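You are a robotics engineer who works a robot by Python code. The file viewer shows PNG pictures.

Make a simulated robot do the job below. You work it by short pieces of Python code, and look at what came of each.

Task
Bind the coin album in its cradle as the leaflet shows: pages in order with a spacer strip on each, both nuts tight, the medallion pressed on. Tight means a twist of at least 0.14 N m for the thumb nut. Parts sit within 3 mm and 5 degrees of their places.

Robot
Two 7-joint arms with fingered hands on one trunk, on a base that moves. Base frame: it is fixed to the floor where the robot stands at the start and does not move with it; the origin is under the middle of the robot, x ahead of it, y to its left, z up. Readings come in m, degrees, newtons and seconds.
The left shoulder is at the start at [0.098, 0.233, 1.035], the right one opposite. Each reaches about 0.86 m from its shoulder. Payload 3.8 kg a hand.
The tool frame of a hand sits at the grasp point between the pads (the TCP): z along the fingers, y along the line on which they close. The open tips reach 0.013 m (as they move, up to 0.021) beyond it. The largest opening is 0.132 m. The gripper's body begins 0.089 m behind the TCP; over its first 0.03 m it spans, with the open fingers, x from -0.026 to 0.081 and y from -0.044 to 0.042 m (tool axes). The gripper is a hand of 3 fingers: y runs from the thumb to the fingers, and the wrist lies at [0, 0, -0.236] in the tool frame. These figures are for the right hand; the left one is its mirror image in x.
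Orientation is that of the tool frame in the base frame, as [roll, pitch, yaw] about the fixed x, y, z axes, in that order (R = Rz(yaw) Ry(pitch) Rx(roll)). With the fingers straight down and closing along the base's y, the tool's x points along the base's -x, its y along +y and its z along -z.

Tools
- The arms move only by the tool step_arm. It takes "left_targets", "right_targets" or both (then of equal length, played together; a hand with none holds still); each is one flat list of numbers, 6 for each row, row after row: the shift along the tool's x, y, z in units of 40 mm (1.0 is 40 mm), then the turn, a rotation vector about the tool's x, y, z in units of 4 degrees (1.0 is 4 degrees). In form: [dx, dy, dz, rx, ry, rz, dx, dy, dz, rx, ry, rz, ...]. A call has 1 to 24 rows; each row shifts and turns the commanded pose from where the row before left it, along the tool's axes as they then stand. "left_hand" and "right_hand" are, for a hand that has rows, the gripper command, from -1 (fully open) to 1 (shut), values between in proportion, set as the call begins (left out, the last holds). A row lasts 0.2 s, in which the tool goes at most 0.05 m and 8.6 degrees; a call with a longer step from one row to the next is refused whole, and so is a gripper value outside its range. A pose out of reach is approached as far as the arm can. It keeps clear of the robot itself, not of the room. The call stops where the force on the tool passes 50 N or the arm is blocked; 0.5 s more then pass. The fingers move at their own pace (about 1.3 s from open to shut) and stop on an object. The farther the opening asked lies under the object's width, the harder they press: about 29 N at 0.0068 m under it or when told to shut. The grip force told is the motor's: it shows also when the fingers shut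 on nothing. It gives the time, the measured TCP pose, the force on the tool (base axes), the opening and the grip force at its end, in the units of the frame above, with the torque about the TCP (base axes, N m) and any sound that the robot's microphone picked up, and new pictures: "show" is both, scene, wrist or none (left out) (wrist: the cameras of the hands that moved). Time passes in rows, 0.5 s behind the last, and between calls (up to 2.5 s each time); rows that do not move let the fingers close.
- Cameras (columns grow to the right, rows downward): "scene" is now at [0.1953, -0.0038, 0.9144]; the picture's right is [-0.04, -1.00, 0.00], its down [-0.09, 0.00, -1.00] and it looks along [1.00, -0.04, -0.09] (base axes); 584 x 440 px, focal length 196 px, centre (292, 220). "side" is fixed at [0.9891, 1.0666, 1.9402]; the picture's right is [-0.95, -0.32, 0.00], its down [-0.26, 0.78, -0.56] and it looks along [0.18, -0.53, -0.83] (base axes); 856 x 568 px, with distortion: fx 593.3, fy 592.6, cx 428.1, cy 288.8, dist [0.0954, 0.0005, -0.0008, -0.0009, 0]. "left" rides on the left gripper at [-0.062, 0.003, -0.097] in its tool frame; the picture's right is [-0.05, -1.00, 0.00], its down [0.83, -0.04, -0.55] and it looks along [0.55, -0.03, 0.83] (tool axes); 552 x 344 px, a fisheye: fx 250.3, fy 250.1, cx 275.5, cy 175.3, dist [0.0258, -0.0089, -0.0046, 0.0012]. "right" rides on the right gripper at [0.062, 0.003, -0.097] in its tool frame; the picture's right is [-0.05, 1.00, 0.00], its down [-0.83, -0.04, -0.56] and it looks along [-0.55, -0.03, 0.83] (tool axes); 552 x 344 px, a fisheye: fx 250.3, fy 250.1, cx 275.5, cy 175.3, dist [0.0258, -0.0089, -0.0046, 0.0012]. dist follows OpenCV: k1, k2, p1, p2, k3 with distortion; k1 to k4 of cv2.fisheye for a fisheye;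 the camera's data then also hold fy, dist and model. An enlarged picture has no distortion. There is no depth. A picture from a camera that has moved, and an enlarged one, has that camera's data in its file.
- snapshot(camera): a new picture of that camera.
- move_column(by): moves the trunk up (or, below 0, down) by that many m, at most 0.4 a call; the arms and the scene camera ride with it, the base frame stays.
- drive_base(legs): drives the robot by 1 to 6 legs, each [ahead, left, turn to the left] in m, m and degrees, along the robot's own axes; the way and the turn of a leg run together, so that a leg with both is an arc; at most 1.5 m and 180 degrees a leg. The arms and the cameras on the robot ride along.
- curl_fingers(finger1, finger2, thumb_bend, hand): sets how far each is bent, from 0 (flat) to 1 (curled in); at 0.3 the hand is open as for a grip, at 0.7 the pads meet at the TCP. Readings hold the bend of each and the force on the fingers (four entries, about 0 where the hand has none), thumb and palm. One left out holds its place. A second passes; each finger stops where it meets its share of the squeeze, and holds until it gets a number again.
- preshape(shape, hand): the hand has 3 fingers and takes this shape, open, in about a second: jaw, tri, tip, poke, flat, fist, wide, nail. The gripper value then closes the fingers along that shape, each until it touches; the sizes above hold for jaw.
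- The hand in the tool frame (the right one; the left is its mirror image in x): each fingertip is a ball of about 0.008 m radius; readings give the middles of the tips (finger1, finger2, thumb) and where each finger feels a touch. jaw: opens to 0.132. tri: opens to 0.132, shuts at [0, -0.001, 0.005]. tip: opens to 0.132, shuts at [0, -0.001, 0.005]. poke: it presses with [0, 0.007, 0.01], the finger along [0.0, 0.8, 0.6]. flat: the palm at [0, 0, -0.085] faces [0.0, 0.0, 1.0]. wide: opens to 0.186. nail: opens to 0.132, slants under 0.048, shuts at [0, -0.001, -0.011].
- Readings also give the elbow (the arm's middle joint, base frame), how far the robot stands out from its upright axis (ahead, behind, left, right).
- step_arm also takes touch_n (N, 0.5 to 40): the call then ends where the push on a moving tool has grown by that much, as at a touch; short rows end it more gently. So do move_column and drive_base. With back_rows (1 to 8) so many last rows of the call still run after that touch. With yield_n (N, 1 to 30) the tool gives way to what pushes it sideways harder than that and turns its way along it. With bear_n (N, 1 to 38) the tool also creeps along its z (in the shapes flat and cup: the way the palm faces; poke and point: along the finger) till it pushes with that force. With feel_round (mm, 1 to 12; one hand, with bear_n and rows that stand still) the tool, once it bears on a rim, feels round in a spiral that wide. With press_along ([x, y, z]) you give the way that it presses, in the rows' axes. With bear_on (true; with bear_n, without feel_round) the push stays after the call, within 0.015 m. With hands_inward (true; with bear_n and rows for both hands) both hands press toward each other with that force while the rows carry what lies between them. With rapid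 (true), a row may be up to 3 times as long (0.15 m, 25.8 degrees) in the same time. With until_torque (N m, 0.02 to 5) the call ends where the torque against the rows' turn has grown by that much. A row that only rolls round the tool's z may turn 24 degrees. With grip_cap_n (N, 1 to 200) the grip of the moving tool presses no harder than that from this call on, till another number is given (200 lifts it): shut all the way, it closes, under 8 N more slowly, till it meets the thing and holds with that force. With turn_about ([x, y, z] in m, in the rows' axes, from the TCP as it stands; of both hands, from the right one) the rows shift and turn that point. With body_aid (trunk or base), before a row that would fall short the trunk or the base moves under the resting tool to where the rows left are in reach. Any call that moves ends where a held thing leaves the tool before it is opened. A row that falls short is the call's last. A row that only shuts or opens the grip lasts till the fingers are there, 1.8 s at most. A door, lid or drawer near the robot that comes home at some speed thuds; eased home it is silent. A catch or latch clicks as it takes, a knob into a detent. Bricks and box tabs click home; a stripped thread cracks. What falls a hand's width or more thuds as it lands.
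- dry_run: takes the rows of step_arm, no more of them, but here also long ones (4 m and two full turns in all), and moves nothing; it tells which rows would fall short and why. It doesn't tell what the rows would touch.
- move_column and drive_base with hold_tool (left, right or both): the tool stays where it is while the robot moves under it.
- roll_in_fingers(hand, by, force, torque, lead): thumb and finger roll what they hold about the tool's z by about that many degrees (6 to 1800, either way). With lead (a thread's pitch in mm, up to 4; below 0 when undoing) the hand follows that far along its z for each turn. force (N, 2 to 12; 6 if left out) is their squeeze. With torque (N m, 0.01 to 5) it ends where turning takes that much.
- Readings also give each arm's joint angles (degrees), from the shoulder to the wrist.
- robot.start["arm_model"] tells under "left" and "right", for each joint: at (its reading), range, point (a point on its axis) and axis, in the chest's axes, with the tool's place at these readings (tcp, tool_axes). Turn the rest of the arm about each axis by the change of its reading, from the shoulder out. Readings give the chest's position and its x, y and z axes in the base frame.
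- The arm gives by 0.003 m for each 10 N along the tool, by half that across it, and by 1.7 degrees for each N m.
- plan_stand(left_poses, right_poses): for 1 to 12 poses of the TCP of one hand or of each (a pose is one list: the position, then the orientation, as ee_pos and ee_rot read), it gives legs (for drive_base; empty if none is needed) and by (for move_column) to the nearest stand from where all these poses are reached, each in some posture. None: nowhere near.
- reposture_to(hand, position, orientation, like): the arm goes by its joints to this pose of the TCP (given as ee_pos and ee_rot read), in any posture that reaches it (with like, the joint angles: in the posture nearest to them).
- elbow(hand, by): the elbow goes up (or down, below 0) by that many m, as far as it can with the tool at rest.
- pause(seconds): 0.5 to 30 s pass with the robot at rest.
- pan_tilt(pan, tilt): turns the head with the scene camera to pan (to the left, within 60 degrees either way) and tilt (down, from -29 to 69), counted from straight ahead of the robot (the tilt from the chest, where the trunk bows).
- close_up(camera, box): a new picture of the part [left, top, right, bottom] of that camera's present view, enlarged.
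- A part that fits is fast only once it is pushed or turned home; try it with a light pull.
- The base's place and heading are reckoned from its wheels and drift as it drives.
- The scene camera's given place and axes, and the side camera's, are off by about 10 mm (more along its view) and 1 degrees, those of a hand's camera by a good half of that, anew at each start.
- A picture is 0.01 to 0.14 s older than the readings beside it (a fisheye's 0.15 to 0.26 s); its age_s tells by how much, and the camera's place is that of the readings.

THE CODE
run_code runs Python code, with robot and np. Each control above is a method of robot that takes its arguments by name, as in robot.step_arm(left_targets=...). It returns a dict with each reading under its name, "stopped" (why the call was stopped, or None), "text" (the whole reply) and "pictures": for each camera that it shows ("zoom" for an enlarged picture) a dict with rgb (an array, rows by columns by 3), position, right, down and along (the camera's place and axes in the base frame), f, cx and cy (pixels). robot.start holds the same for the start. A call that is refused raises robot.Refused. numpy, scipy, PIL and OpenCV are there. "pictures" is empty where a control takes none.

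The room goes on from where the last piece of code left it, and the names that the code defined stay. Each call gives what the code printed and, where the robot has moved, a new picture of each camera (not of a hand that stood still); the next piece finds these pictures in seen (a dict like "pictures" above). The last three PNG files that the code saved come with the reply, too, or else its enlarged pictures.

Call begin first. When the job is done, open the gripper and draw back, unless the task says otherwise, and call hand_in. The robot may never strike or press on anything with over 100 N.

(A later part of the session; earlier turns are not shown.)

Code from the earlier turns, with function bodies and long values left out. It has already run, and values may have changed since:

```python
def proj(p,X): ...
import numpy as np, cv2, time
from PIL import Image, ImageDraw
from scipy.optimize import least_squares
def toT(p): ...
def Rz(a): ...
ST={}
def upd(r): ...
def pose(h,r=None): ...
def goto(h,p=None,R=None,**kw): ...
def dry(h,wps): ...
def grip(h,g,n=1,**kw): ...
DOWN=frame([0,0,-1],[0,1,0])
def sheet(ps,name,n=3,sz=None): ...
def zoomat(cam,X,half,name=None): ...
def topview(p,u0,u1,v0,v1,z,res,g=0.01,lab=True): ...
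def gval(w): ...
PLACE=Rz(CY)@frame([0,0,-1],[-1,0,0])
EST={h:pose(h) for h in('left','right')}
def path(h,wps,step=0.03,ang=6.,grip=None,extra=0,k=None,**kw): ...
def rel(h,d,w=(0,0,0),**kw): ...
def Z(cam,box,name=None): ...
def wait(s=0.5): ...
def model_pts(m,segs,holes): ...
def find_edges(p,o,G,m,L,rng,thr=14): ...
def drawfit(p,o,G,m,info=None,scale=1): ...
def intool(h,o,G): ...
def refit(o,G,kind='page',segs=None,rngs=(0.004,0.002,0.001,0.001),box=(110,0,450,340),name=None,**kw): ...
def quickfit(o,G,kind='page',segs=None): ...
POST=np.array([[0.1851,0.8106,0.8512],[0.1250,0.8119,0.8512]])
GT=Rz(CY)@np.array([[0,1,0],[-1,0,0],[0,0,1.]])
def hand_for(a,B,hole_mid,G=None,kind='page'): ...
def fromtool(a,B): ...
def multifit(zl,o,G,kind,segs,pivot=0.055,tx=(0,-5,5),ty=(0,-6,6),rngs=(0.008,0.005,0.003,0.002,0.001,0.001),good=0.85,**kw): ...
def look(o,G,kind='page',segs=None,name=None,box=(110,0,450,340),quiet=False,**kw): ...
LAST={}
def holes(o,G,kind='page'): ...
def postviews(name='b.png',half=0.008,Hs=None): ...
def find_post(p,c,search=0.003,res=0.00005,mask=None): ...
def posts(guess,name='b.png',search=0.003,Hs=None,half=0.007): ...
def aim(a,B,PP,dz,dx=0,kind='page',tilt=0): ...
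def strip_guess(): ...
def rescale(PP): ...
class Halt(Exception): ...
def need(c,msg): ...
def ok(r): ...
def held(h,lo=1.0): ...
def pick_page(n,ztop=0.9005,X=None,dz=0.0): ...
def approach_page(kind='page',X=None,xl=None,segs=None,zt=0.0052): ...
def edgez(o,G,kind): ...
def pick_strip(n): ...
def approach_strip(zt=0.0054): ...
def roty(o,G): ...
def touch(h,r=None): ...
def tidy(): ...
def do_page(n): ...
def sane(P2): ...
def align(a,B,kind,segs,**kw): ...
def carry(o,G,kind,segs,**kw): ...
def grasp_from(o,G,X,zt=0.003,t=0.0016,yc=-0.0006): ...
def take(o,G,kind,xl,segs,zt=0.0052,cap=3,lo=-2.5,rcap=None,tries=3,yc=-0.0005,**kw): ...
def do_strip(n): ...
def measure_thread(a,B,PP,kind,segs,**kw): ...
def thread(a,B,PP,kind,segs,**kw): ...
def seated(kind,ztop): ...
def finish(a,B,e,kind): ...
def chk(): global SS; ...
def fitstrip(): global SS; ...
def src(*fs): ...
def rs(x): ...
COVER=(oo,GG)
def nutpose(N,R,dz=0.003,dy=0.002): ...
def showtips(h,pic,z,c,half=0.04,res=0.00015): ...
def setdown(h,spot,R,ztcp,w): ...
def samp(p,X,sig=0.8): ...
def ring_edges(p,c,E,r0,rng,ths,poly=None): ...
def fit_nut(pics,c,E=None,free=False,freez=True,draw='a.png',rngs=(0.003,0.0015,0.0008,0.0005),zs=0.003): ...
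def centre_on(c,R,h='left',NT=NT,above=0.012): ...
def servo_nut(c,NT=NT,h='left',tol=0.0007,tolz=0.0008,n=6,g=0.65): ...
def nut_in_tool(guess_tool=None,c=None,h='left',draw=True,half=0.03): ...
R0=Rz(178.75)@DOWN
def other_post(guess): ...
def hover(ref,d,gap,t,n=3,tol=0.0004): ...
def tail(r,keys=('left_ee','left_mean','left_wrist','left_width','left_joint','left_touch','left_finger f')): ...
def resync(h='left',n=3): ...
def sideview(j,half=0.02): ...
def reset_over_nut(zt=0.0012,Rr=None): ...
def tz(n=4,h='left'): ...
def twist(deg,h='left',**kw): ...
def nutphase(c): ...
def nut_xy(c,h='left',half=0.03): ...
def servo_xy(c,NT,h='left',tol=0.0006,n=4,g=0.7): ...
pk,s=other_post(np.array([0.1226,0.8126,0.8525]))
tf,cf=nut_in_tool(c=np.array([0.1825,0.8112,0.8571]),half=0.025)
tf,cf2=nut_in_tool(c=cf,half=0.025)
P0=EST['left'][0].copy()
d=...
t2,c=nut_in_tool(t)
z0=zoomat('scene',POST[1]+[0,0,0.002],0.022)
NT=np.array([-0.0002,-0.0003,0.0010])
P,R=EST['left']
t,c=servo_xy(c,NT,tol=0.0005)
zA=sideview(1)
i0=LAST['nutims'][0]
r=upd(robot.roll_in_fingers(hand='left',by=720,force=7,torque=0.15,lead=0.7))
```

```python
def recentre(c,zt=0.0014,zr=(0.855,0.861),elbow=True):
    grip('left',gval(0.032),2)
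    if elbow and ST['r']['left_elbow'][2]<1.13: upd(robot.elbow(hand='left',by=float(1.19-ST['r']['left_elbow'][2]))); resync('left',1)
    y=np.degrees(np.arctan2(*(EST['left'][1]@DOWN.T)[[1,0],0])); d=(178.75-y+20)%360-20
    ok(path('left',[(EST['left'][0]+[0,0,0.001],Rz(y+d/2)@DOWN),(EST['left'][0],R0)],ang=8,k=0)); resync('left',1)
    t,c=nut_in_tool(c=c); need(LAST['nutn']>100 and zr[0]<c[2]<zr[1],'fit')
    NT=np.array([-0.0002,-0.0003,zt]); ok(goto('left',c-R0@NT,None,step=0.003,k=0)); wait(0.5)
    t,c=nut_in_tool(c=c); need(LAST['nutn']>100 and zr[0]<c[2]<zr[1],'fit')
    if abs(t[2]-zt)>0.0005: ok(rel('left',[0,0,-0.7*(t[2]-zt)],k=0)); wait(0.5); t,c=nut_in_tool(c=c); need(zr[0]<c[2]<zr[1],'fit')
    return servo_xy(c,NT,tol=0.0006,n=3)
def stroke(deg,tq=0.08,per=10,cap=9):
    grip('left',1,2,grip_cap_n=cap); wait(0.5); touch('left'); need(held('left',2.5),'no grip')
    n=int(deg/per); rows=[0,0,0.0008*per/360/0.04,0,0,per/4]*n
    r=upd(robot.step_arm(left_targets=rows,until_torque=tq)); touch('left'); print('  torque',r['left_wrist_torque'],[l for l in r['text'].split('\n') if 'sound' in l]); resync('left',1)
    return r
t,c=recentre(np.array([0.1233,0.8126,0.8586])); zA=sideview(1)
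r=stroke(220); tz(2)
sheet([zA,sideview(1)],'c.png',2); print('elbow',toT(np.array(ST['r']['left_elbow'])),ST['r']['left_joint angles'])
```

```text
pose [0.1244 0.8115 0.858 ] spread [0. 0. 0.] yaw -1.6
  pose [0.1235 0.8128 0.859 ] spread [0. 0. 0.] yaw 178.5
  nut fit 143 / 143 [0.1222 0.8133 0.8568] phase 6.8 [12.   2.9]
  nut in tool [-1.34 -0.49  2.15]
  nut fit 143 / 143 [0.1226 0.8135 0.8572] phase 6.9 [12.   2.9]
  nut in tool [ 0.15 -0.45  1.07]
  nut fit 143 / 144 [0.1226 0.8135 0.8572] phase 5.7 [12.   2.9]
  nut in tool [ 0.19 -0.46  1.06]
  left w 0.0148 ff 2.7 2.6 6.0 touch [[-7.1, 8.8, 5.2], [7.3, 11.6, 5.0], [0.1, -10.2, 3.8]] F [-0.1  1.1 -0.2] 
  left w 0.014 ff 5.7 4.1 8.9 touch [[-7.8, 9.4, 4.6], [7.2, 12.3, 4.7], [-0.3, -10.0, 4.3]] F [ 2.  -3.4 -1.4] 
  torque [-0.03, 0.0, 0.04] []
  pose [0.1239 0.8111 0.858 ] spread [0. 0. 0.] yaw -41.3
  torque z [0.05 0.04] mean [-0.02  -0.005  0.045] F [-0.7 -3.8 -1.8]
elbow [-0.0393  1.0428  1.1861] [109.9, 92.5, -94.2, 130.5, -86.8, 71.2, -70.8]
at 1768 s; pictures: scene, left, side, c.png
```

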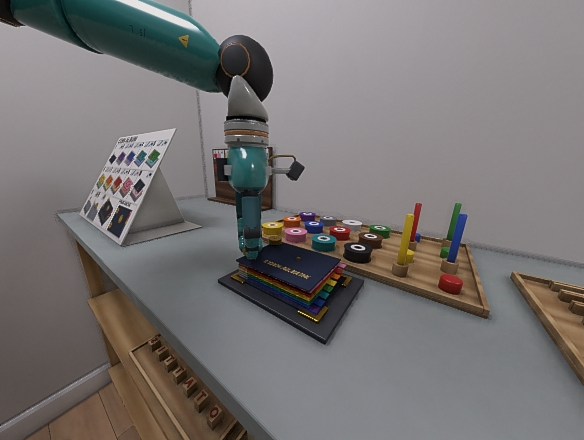

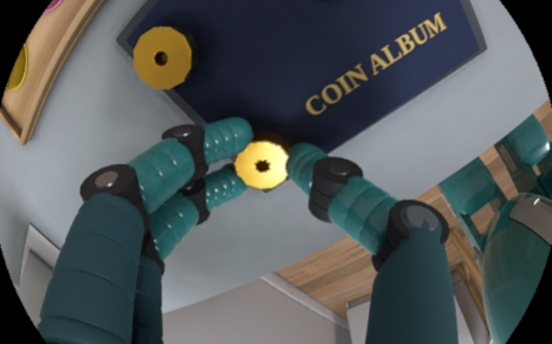

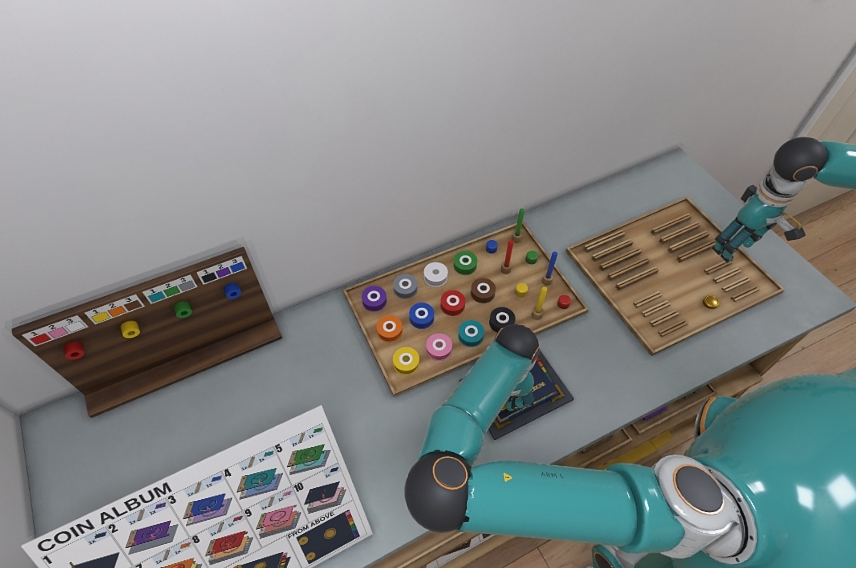

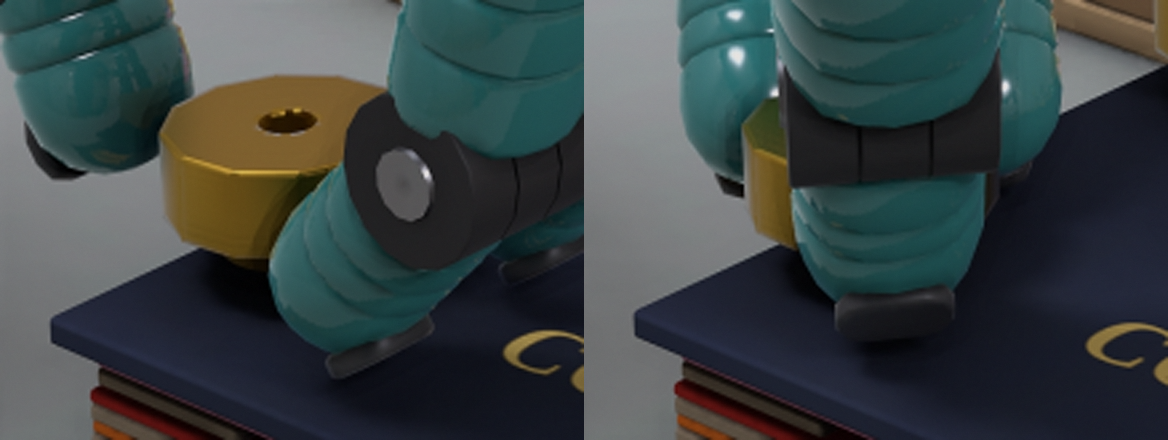

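```python
for k in range(4):
    t,c=recentre(c-[0,0,0.0004],zt=0.0015,zr=(0.853,0.861))
    r=stroke(220,tq=0.09); T=tz(2); print('STROKE',k,r['stopped'])
    if r['stopped'] or T>0.1: break
sheet([zA,sideview(1)],'c.png',2); print('elbow',toT(np.array(ST['r']['left_elbow'])),ST['r']['left_joint angles'])
```

```text
pose [0.1219 0.8125 0.8599] spread [0. 0. 0.] yaw 178.5
  nut fit 143 / 144 [0.1224 0.8143 0.8583] phase 28.9 [12.   2.9]
  nut in tool [ 0.43 -1.87  1.58]
  nut fit 142 / 143 [0.122  0.8139 0.8592] phase 29.1 [12.   2.9]
  nut in tool [-0.54  0.18  0.6 ]
  nut fit 143 / 144 [0.122  0.8139 0.8589] phase 29.0 [12.   2.9]
  nut in tool [-0.58  0.18  1.57]
  nut fit 143 / 143 [0.1219 0.8139 0.8589] phase 27.5 [12.   2.9]
  nut in tool [-0.6   0.2   1.58]
  nut fit 141 / 143 [0.1217 0.8135 0.8589] phase 27.5 [12.   2.9]
  nut in tool [-0.57  0.24  1.58]
  nut fit 143 / 144 [0.1216 0.8146 0.8589] phase 27.5 [12.   2.9]
  nut in tool [-0.38 -1.23  1.59]
  nut fit 142 / 143 [0.1214 0.8138 0.8589] phase 27.5 [12.   2.9]
  nut in tool [-0.51  0.22  1.58]
  left w 0.0135 ff 3.4 3.6 7.4 touch [[-8.8, 9.1, 6.7], [7.0, 13.8, 4.9], [0.6, -9.7, 3.7]] F [0.4 0.8 0.4] 
  left w 0.0141 ff 5.3 3.9 9.7 touch [[-8.1, 8.5, 4.9], [7.3, 12.2, 4.6], [1.1, -11.0, 5.3]] F [ 3.  -4.4  0.5] 
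  torque [0.0, -0.03, 0.03] []
  pose [0.1227 0.8104 0.8584] spread [0. 0. 0.] yaw -41.6
  torque z [0.02 0.03] mean [-0.02  -0.015  0.025] F [-2.7 -4.9 -1.1]
STROKE 0 None
  pose [0.122  0.8118 0.8591] spread [0. 0. 0.] yaw 179.0
  nut fit 141 / 143 [0.1222 0.8124 0.8567] phase 17.3 [12.   2.9]
  nut in tool [ 0.13 -0.6   2.4 ]
  nut fit 140 / 142 [0.1226 0.8126 0.8558] phase 17.3 [12.   2.9]
  nut in tool [ 0.2  -0.51  2.4 ]
  nut fit 141 / 143 [0.1217 0.8121 0.8563] phase 17.4 [12.   2.9]
  nut in tool [-0.66  0.05  1.29]
  nut fit 140 / 143 [0.1217 0.8121 0.8563] phase 16.2 [12.   2.9]
  nut in tool [-0.64  0.03  1.29]
  left w 0.0144 ff 4.1 4.7 9.4 touch [[-8.1, 9.1, 3.9], [7.2, 12.0, 5.6], [1.3, -9.9, 4.3]] F [-0.1  1.1 -0.5] 
  left w 0.0114 ff 3.6 2.1 6.7 touch [[-9.5, 10.6, 4.6], [7.7, 8.0, 3.5], [-0.7, -9.8, 4.0]] F [ 0.5 -3.2 -0.3] 
  torque [0.03, 0.03, 0.04] []
  pose [0.1235 0.8099 0.857 ] spread [0. 0. 0.] yaw -41.0
  torque z [0.02 0.06] mean [-0.01  0.01  0.04] F [-1.9 -1.9 -0.1]
STROKE 1 None
  pose [0.1232 0.8134 0.8592] spread [0. 0. 0.] yaw 178.8
  nut fit 143 / 143 [0.1226 0.8135 0.8574] phase 2.2 [12.   2.9]
  nut in tool [-0.62 -0.06  1.79]
  nut fit 143 / 143 [0.1222 0.8132 0.8581] phase 2.4 [12.   2.9]
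  nut in tool [-0.67 -0.05  0.8 ]
  nut fit 143 / 143 [0.1222 0.8132 0.8575] phase 2.5 [12.   2.9]
  nut in tool [-0.62 -0.04  1.86]
  nut fit 143 / 144 [0.1222 0.8132 0.8575] phase 0.8 [12.   2.9]
  nut in tool [-0.62 -0.04  1.86]
  left w 0.0169 ff 2.8 3.6 4.8 touch [[-8.8, 9.5, 4.7], [8.9, 12.0, 5.7], [0.9, -11.2, 4.4]] F [ 1.2 -1.6  0.6] 
  left w 0.0152 ff 4.2 6.8 7.6 touch [[-7.2, 8.8, 4.6], [8.1, 11.2, 4.9], [0.6, -10.4, 3.7]] F [ 1.  -0.4 -0.1] stopped in row 6 (left hand): the torque grew by the amount asked; the commanded pose is now the measured one
  torque [-0.02, 0.01, 0.04] []
  pose [0.1245 0.8119 0.8579] spread [0. 0. 0.] yaw 125.9
  torque z [0.05 0.04] mean [-0.035 -0.01   0.045] F [ 1.  -1.4  0.2]
STROKE 2 stopped in row 6 (left hand): the torque grew by the amount asked; the commanded pose is now the measured one
elbow [-0.0407  1.0446  1.1834] [105.3, 91.7, -90.3, 129.9, -87.9, 72.4, 96.9]
at 1824 s; pictures: scene, left, side, c.png
```

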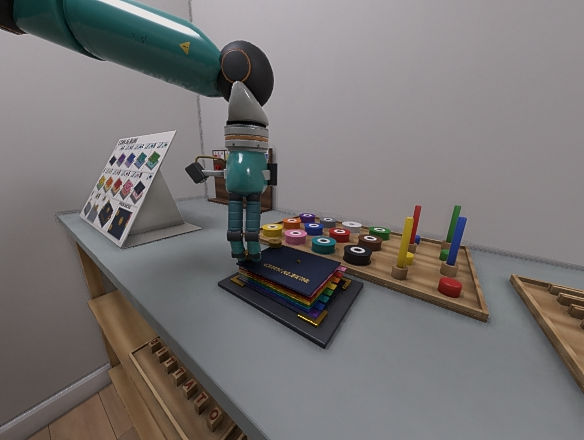

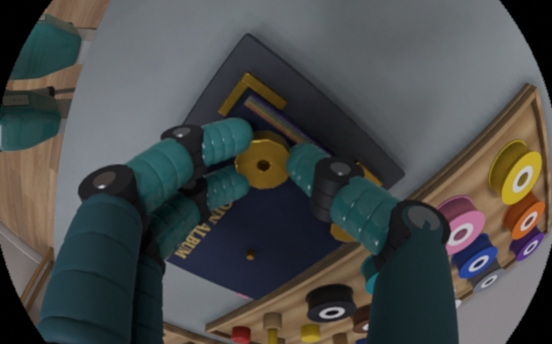

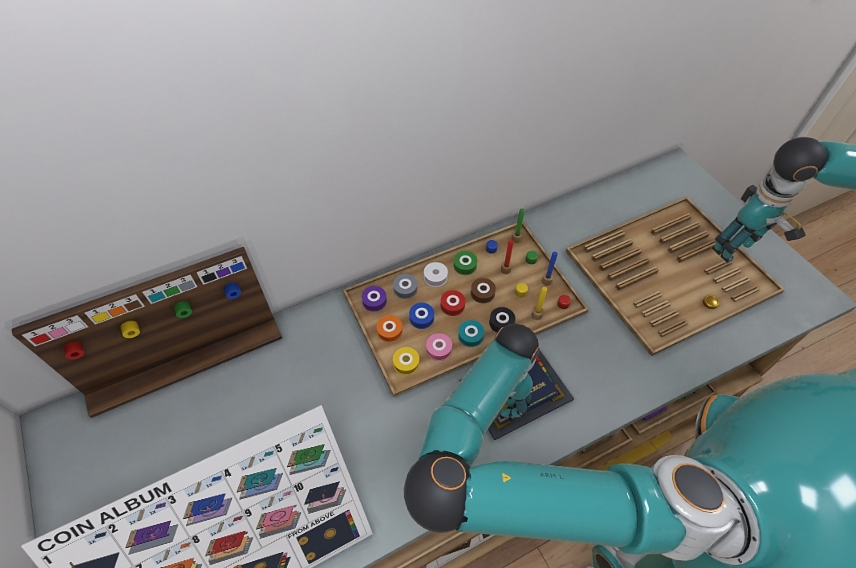

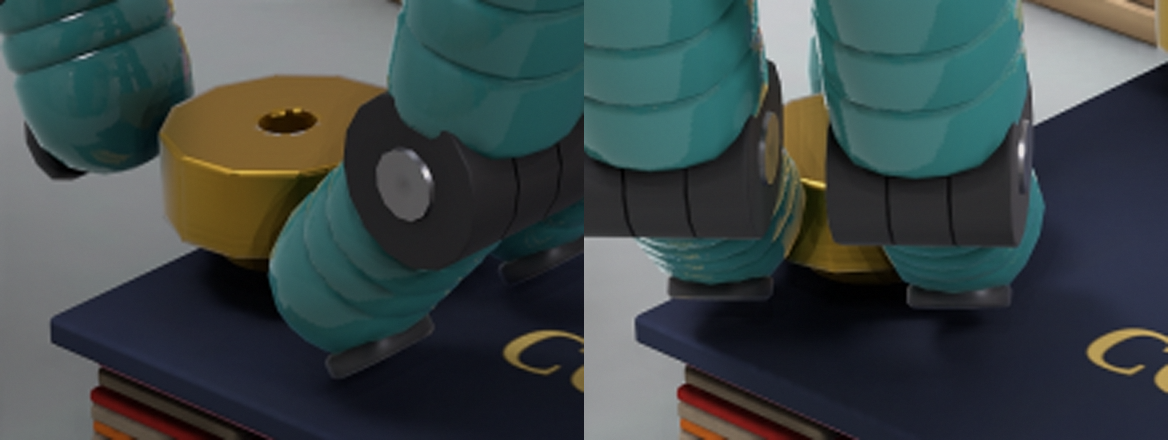

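```python
grip('left',1,2,grip_cap_n=13); touch('left')
P,R=EST['left']; c=P+R@np.array([0,0,0.0017]); print('phase',nutphase(c),LAST['nutn']); tot=0; T=0
for i in range(14):
    d=5 if T<0.13 else 3
    r=twist(d); tot+=d; T=tz(3); print(tot,'T %.3f'%T,'phase %.1f'%nutphase(c),LAST['nutn'],[l for l in r['text'].split('\n') if 'sound' in l]); touch('left')
    if abs(T)>0.195 or not held('left',2): break
sheet([sideview(1),LAST['nutims'][0]],'c.png',2)
```

```text
left w 0.0158 ff 6.1 8.5 11.5 touch [[-6.3, 9.6, 4.9], [8.5, 11.2, 5.1], [-0.2, -10.0, 3.3]] F [2.5 0.1 0.3] 
phase 11.938719030418836 107.0
  torque z [0.14 0.14 0.15] mean [0.    0.027 0.143] F [ 0.7 -3.1 -0.2]
5 T 0.143 phase 10.5 113.0 []
  left w 0.0154 ff 5.4 10.6 11.9 touch [[-8.0, 9.1, 4.9], [7.6, 11.2, 4.2], [-0.6, -10.4, 3.9]] F [ 2.6 -1.3  0.2] 
  torque z [0.16 0.15 0.16] mean [0.023 0.01  0.157] F [ 1.8 -2.9 -0.3]
8 T 0.157 phase 8.9 105.0 []
  left w 0.0154 ff 5.4 10.5 12.8 touch [[-7.7, 9.0, 5.1], [7.7, 11.3, 3.9], [0.0, -10.2, 4.8]] F [ 3.5 -1.7 -0.7] 
  torque z [0.18 0.19 0.21] mean [-0.007  0.01   0.193] F [ 1.7 -3.   0.1]
11 T 0.193 phase 7.1 105.0 []
  left w 0.0154 ff 5.5 10.8 12.9 touch [[-8.0, 8.9, 5.6], [6.5, 11.6, 3.7], [1.1, -10.3, 3.4]] F [ 2.8 -1.5  1.1] 
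  torque z [0.2  0.21 0.2 ] mean [-0.013  0.02   0.203] F [ 1.  -3.7  0. ]
14 T 0.203 phase 5.8 108.0 []
  left w 0.0154 ff 5.7 11.0 13.4 touch [[-8.5, 8.8, 5.4], [7.2, 10.9, 4.3], [0.9, -11.1, 4.1]] F [ 2.2 -1.5 -1.7]
at 1834 s; pictures: scene, left, side, c.png
```

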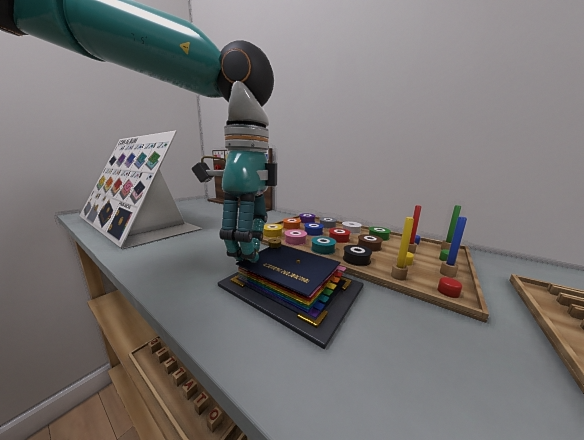

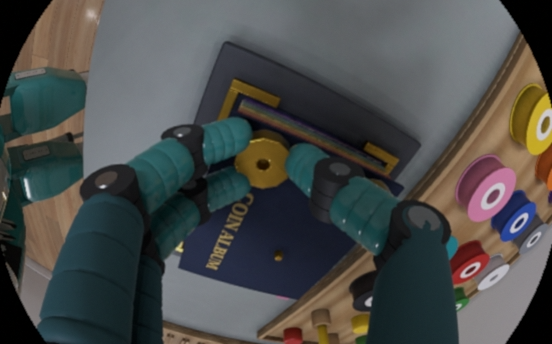

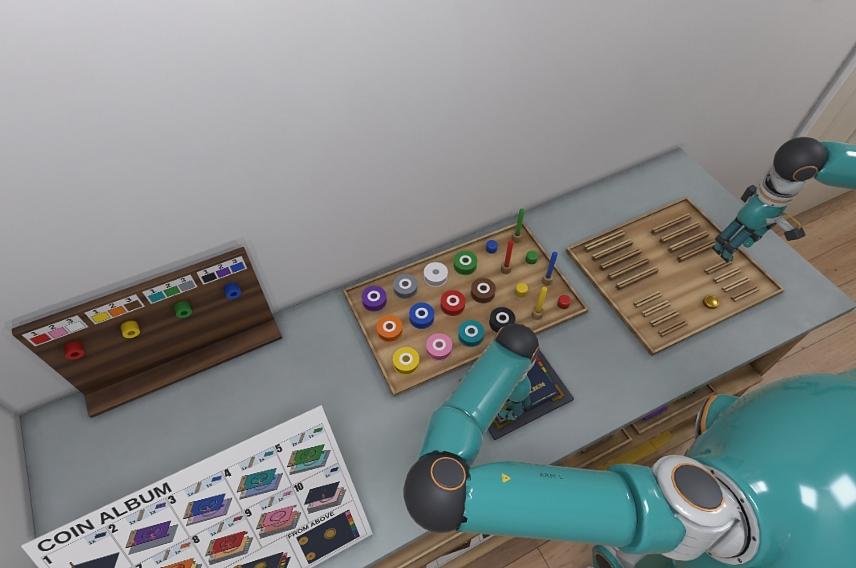

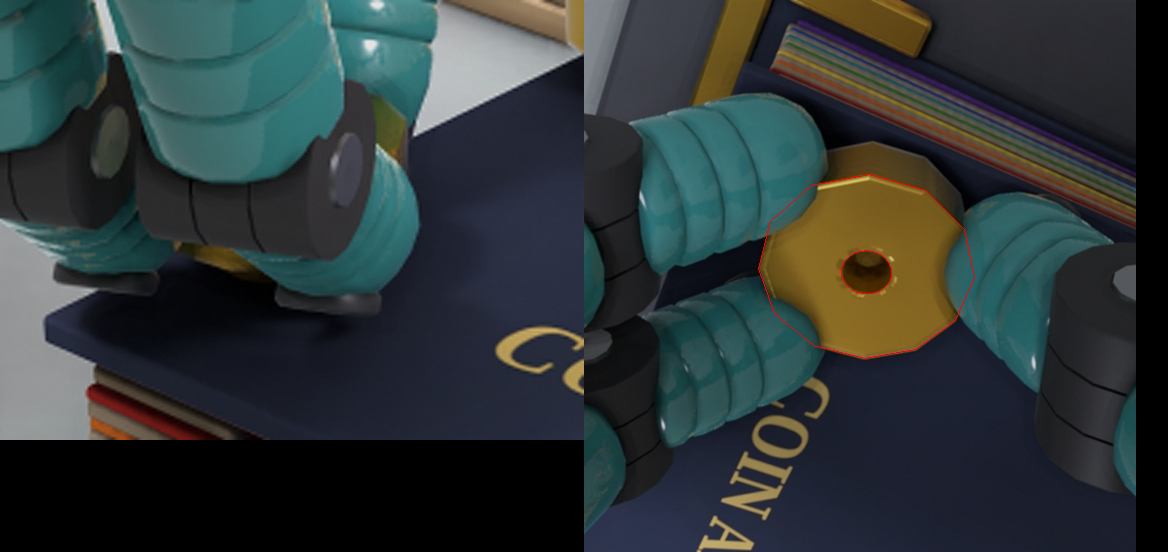

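```python
grip('left',gval(0.032),2); wait(0.5); PHN=nutphase(c); print('phase',PHN)
ok(rel('left',[0,0,0.03],step=0.01))
cf=np.array([0.1825,0.8115,0.8571])
ok(path('left',[(cf+[0,0,0.03],R0),(cf+[0,0,0.016],R0)],step=0.012,ang=6)); resync('left',1)
t,cf=nut_in_tool(c=cf); need(LAST['nutn']>100 and 0.854<cf[2]<0.860,'fit')
NT=np.array([-0.0004,0.0,0.0017]); ok(goto('left',cf-R0@NT,None,step=0.003,k=0,touch_n=2.5)); wait(0.5)
t,cf=nut_in_tool(c=cf); need(0.854<cf[2]<0.860,'fit'); t,cf=servo_xy(cf,NT,n=3)
def testnut(c,target=0.19,n=10):
    grip('left',1,2,grip_cap_n=13); wait(1); touch('left'); print('phase',nutphase(c),LAST['nutn']); tot=0; T=0
    for i in range(n):
        d=4 if T<0.12 else 2.5
        r=twist(d); tot+=d; T=tz(3); print(tot,'T %.3f'%T,'phase %.1f'%nutphase(c),LAST['nutn'],[l for l in r['text'].split('\n') if 'sound' in l]); touch('left')
        if abs(T)>target or not held('left',2): break
    grip('left',gval(0.032),2); wait(0.5); print('phase after',nutphase(c))
testnut(cf)
ok(rel('left',[0,0,0.04],step=0.01)); wait(0.5)
sheet([zoomat('scene',POST.mean(0)+[0,0,-0.01],0.05)],'c.png',1)
```

```text
phase 6.384082074496435
  pose [0.1817 0.8127 0.8721] spread [0. 0. 0.] yaw 178.7
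  nut fit 144 / 144 [0.1824 0.8128 0.8559] phase 13.7 [12.   2.9]
  nut in tool [ 0.8  -0.1  16.25]
  nut fit 140 / 144 [0.1827 0.8123 0.8558] phase 13.6 [12.   2.9]
  nut in tool [-0.09  0.45  1.8 ]
  nut fit 140 / 144 [0.1827 0.8123 0.8558] phase 12.3 [12.   2.9]
  nut in tool [-0.12  0.48  1.8 ]
  left w 0.0166 ff 3.4 4.2 7.3 touch [[-7.0, 10.5, 4.7], [8.1, 10.2, 5.4], [-1.3, -9.8, 3.3]] F [ 0.  -0.6  0.4] 
phase 12.448986206034148 115.0
  torque z [0.01 0.02 0.02] mean [0.003 0.007 0.017] F [-0.1 -0.3  0. ]
4 T 0.017 phase 12.3 114.0 []
  left w 0.0166 ff 2.9 5.3 6.9 touch [[-7.2, 9.8, 5.4], [7.6, 11.1, 4.9], [-0.4, -9.8, 4.2]] F [-0.1 -0.6  0.3] 
  torque z [0.05 0.08 0.06] mean [0.017 0.007 0.063] F [ 0.2 -0.7  0.1]
8 T 0.063 phase 12.0 108.0 []
  left w 0.0171 ff 5.0 8.6 10.4 touch [[-6.1, 9.2, 3.5], [8.0, 11.1, 4.8], [0.1, -9.8, 2.7]] F [ 0.  -0.3 -0.8] 
  torque z [0.09 0.11 0.11] mean [-0.013  0.007  0.103] F [-0.  -0.9  0.1]
12 T 0.103 phase 12.1 115.0 []
  left w 0.017 ff 5.0 9.3 10.6 touch [[-8.7, 9.1, 4.5], [7.6, 10.8, 5.0], [-0.3, -11.0, 3.2]] F [ 0.8 -1.1  0.8] 
  torque z [0.17 0.16 0.15] mean [-0.01   0.013  0.16 ] F [ 0.1 -1.8  0.1]
16 T 0.160 phase 10.8 115.0 []
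  left w 0.0172 ff 5.6 10.9 10.4 touch [[-7.6, 9.2, 4.7], [6.8, 10.9, 5.0], [1.1, -9.9, 2.8]] F [ 1.  -1.1 -0.4] 
  torque z [0.21 0.23 0.24] mean [-0.02  -0.01   0.227] F [ 1.2 -3.  -0.1]
18.5 T 0.227 phase 11.1 116.0 []
  left w 0.0172 ff 5.4 11.8 11.7 touch [[-8.0, 9.9, 4.6], [6.8, 11.0, 5.5], [0.7, -10.7, 2.9]] F [ 3.  -2.6  0.2] 
phase after 11.920175051886057
at 1859 s; pictures: scene, left, side, c.png
```

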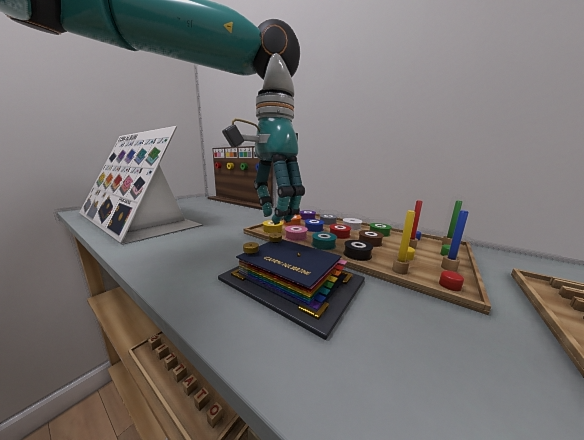

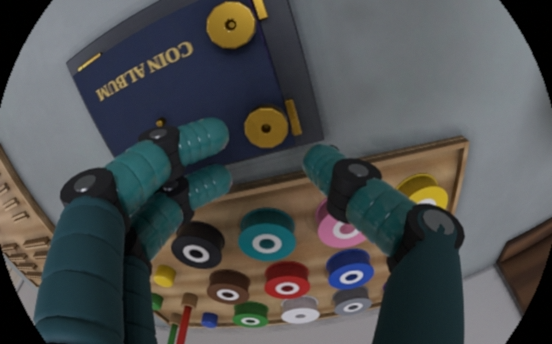

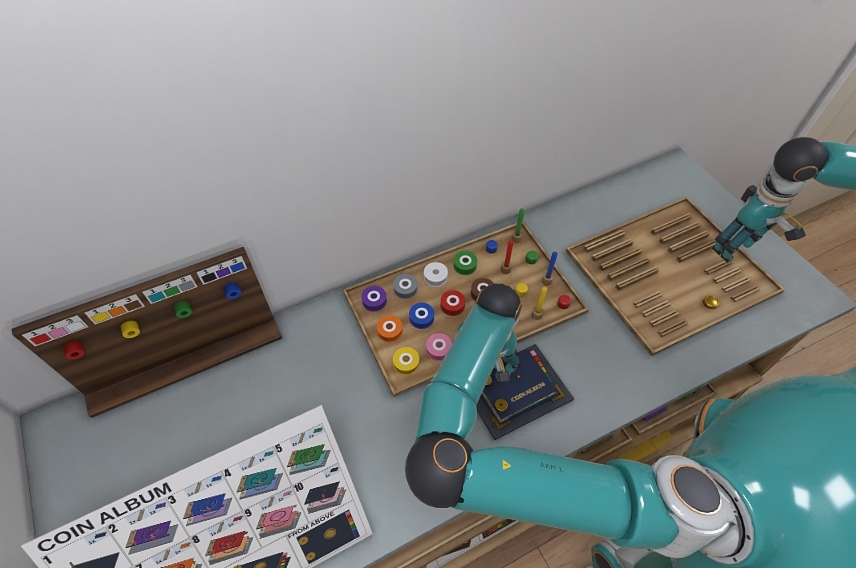

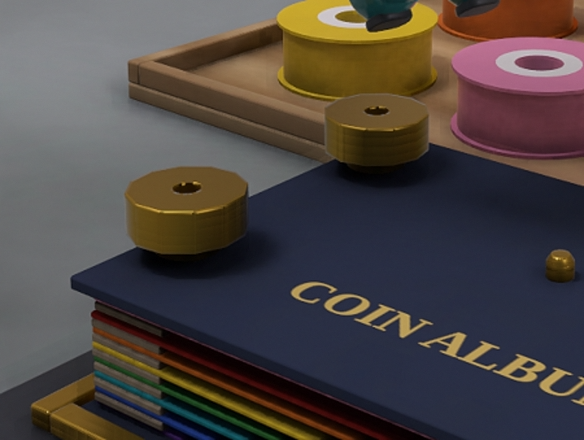

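```python
oo,GG=COVER; ST0=oo+GG@[0.078,0.0075,0.005]; print(ST0)
ok(goto('left',[ST0[0],ST0[1]-0.045,0.90],PLACE,step=0.02,grip=gval(0.07))); resync('left',1)
s1=zoomat('left',ST0,0.014); z1=Z('left',[150,0,420,230])
o=POST.mean(0)-GT[:,0]*0.012; o[2]=0.841
zs=zoomat('scene',ST0,0.016)
sheet([topview(s1,ST0[0]-0.01,ST0[0]+0.01,ST0[1]-0.01,ST0[1]+0.01,0.846,0.00004,g=0.005),zs,z1],'c.png',2)
ok(path('left',[([0.15,0.80,0.98],PLACE),([0.06,0.96,1.02],PLACE)],step=0.025))
for yaw in (0,30,60,90):
    r=dry('right',[([0.13,0.55,0.90],Rz(yaw)@DOWN),(ST0+[0,0,0.06],None),(ST0+[0,0,0.01],None)]); print(yaw,r['text'][:260].replace('\n',' | '))
print('elbow',toT(np.array(ST['r']['left_elbow'])))
```

```text
[0.1601 0.7455 0.8453]
  pose [0.16   0.7002 0.9028] spread [0. 0. 0.] yaw 88.6
0 every row is in reach | right fingertips at the last pose, as now bent (base frame): [[0.977, 0.529, 0.85], [0.994, 0.512, 0.85], [0.944, 0.479, 0.851]]
30 every row is in reach | right fingertips at the last pose, as now bent (base frame): [[0.961, 0.531, 0.85], [0.984, 0.525, 0.85], [0.958, 0.471, 0.851]]
60 every row is in reach | right fingertips at the last pose, as now bent (base frame): [[0.946, 0.525, 0.85], [0.969, 0.531, 0.85], [0.973, 0.471, 0.851]]
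90 every row is in reach | right fingertips at the last pose, as now bent (base frame): [[0.936, 0.512, 0.85], [0.953, 0.529, 0.85], [0.986, 0.479, 0.851]]
elbow [-0.2124  1.0754  1.203 ]
at 1866 s; pictures: scene, left, side, c.png
```

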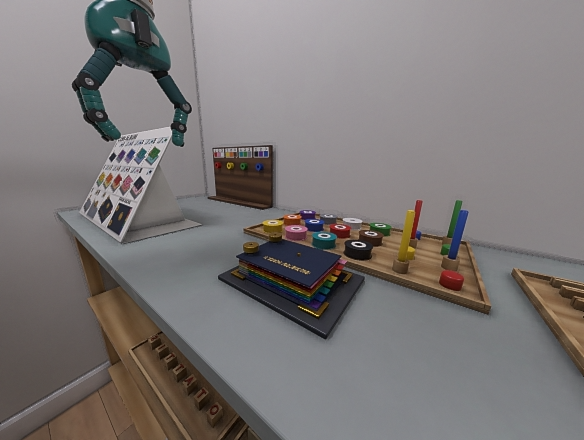

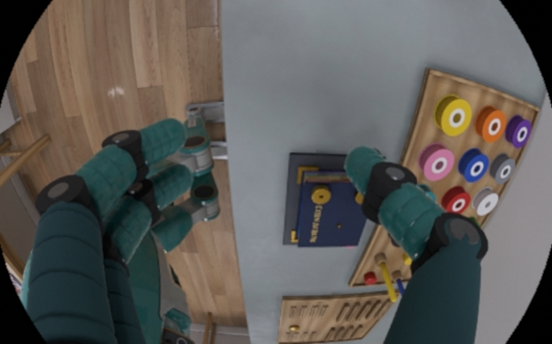

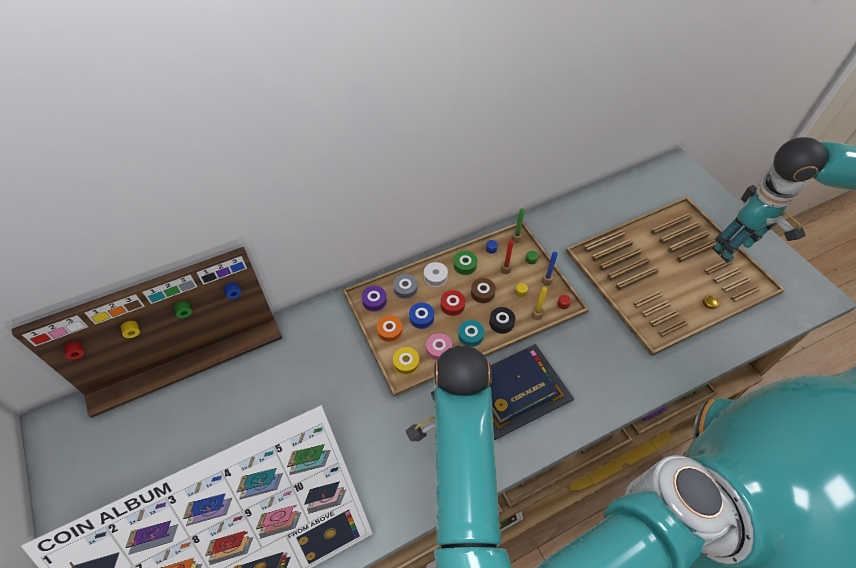

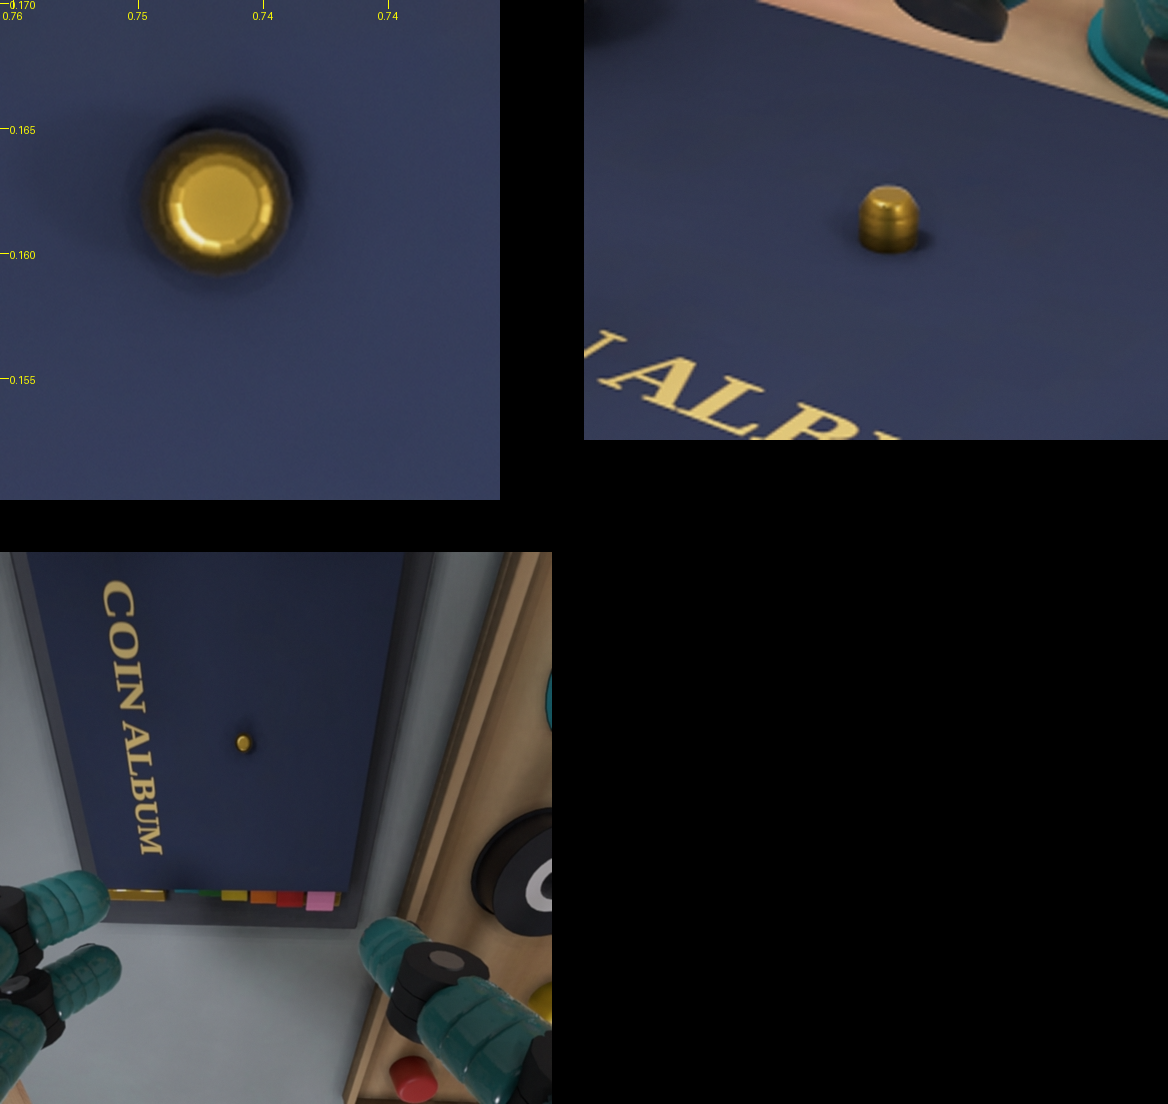

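```python
STUD=np.array([0.162,0.7468,0.8465])
def fit_med(pic,c,E=None,rg=0.0124,freez=False,freer=True):
    E=np.eye(3) if E is None else E; c0=np.array(c,float); x=np.array([0,0,0,rg]); ths=np.linspace(0,2*np.pi,72,endpoint=False)
    for rng in (0.003,0.0015,0.0008):
        c=c0+E@x[:3]; s=np.linspace(-rng,rng,61); X=[]
        for th in ths:
            d=E[:,0]*np.cos(th)+E[:,1]*np.sin(th); v=samp(pic,c+(x[3]+s)[:,None]*d).sum(1); v=np.log(v+10)
            k6=max(2,int(0.0005/(s[1]-s[0]))); vp=np.pad(v,k6,mode='edge'); sc=np.minimum(vp[:-2*k6],vp[2*k6:])-v; k=np.argmax(sc)
            if sc[k]>0.05: X.append(c+(x[3]+s[k])*d)
        X=np.array(X)
        def res(x):
            o=E.T@(pic['position']-c0-E@x[:3]); d=(X-pic['position'])@E; q=o+d*(-o[2]/d[:,2])[:,None]
            return np.r_[(np.hypot(q[:,0],q[:,1])-x[3])/0.00012,x[2]/(0.005 if freez else 1e-6),(x[3]-rg)/(0.001 if freer else 1e-6)]
        x=least_squares(res,x,loss='cauchy',f_scale=max(1,rng/0.0008),x_scale=1e-3).x
    c=c0+E@x[:3]; n=int((np.abs(res(x)[:-2])<1.5).sum()); im=Image.fromarray(pic['rgb']); d=ImageDraw.Draw(im); a=np.linspace(0,2*np.pi,73)
    for rr,col,dz in((x[3],(255,0,0),0),(0.016,(0,255,0),0)): d.line([tuple(v) for v in proj(pic,c+dz*E[:,2]+rr*(np.outer(np.cos(a),E[:,0])+np.outer(np.sin(a),E[:,1])))],fill=col)
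    LAST['medim']=im; LAST['medn']=n; print('  med fit',n,'/',len(X),np.round(c,4),'r %.2f'%(x[3]*1000)); return c
def med_xy(c,h='right',**kw):
    P,R=EST[h]; pic=zoomat(h,c,0.032); c=fit_med(pic,c,**kw); t=R.T@(c-P); print('  med in tool',np.round(t*1000,2)); return t,c
upd(robot.pan_tilt(pan=-35,tilt=15))
M0=np.array([0.128,0.253,0.8135]); Rn=Rz(0)@DOWN
ok(path('right',[(M0+[0,0,0.06],Rn),(M0+[0,-0.001,0.02],Rn)],step=0.02,k=0.4,grip=gval(0.040))); resync('right',1)
t,c=med_xy(M0); sheet([LAST['medim'],zoomat('scene',M0,0.04)],'c.png',2)
```

```text
pose [0.1259 0.2524 0.8351] spread [0. 0. 0.] yaw 0.2
  med fit 55 / 72 [0.1284 0.2535 0.8135] r 12.51
  med in tool [-2.53  1.09 21.59]
at 1870 s; pictures: scene, right, side, c.png
```

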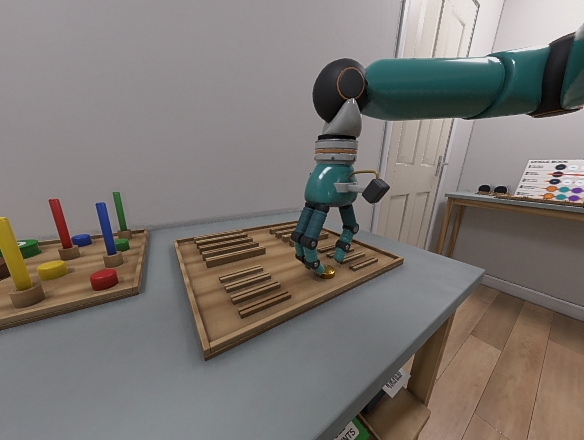

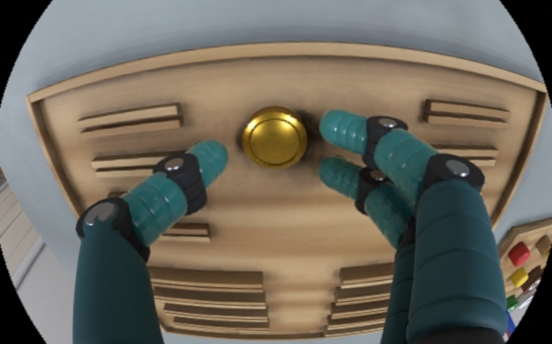

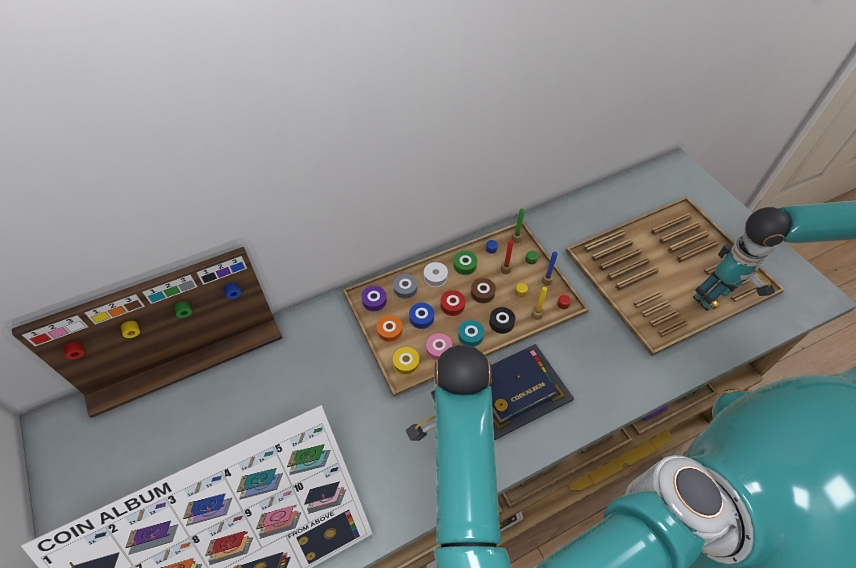

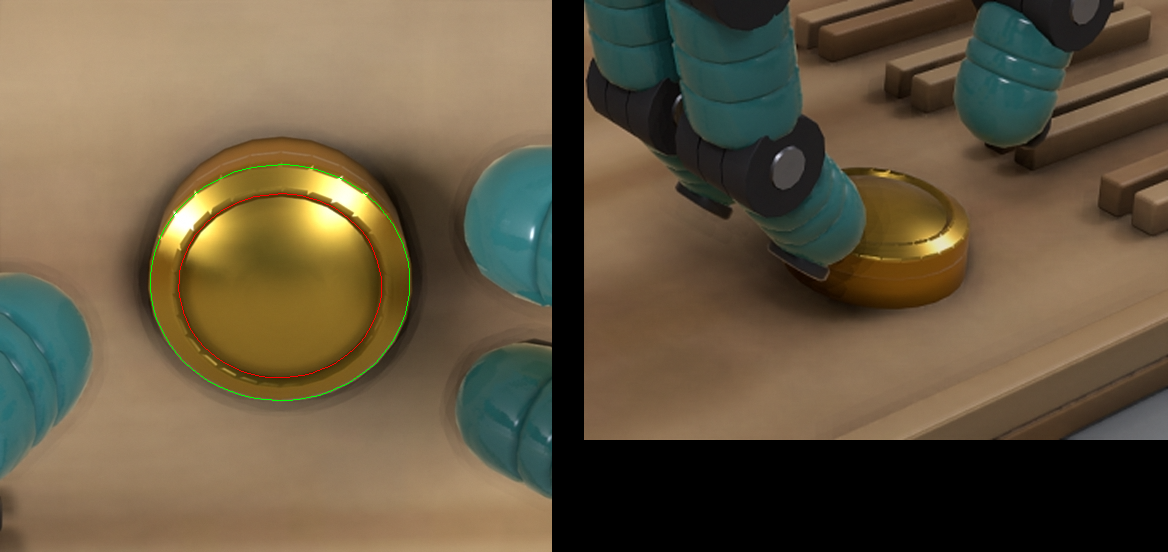

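```python
MT=np.array([0,0.0012,0.0]); p=c-Rn@MT
ok(goto('right',p+[0,0,0.013],Rn,step=0.005,k=0)); wait(0.5); t,c=med_xy(c,freer=False,rg=0.0125)
p=c-Rn@MT; ok(goto('right',p+[0,0,0.0085],Rn,step=0.003,k=0,touch_n=2)); wait(0.5)
for i in range(3):
    t,c=med_xy(c,freer=False,rg=0.0125); e=Rn@(t-MT); e[2]=0
    if np.linalg.norm(e)<0.0006: break
    ok(rel('right',0.7*e,k=0)); wait(0.5)
P0=EST['right'][0].copy()
r=rel('right',[0,0,-0.006],step=0.0007,touch_n=1.5,k=0); touch('right'); r=wait(1); print(r['right_mean force'],pose('right')[0]-P0); touch('right')
t,c=med_xy(c,freer=True,rg=0.0125); i0=LAST['medim']; s0=zoomat('scene',M0,0.035)
sheet([i0,s0],'c.png',2)
```

```text
med fit 48 / 72 [0.1274 0.2535 0.8135] r 12.50
  med in tool [ 0.95  1.22 13.  ]
  med fit 50 / 72 [0.1273 0.253  0.8135] r 12.50
  med in tool [0.13 0.7  8.5 ]
  right w 0.0392 ff 0.0 0.4 0.0 touch [None, [-14.5, 28.1, 15.1], None] F [ 0.8 -0.5  0.3] stopped in row 3 (right hand): the force on the tool changed by as much as was asked; the commanded pose now lies on the row's line, as far along as the tool got
[-0.43, 0.29, 0.52] [ 0.0022  0.0004 -0.0003]
  right w 0.0392 ff 0.1 0.3 0.1 touch [None, [-13.8, 27.9, 15.6], None] F [ 0.  -0.3 -0.1] 
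  med fit 50 / 72 [0.1292 0.2534 0.8135] r 12.51
  med in tool [0.2  0.71 8.2 ]
at 1875 s; pictures: scene, right, side, c.png
```

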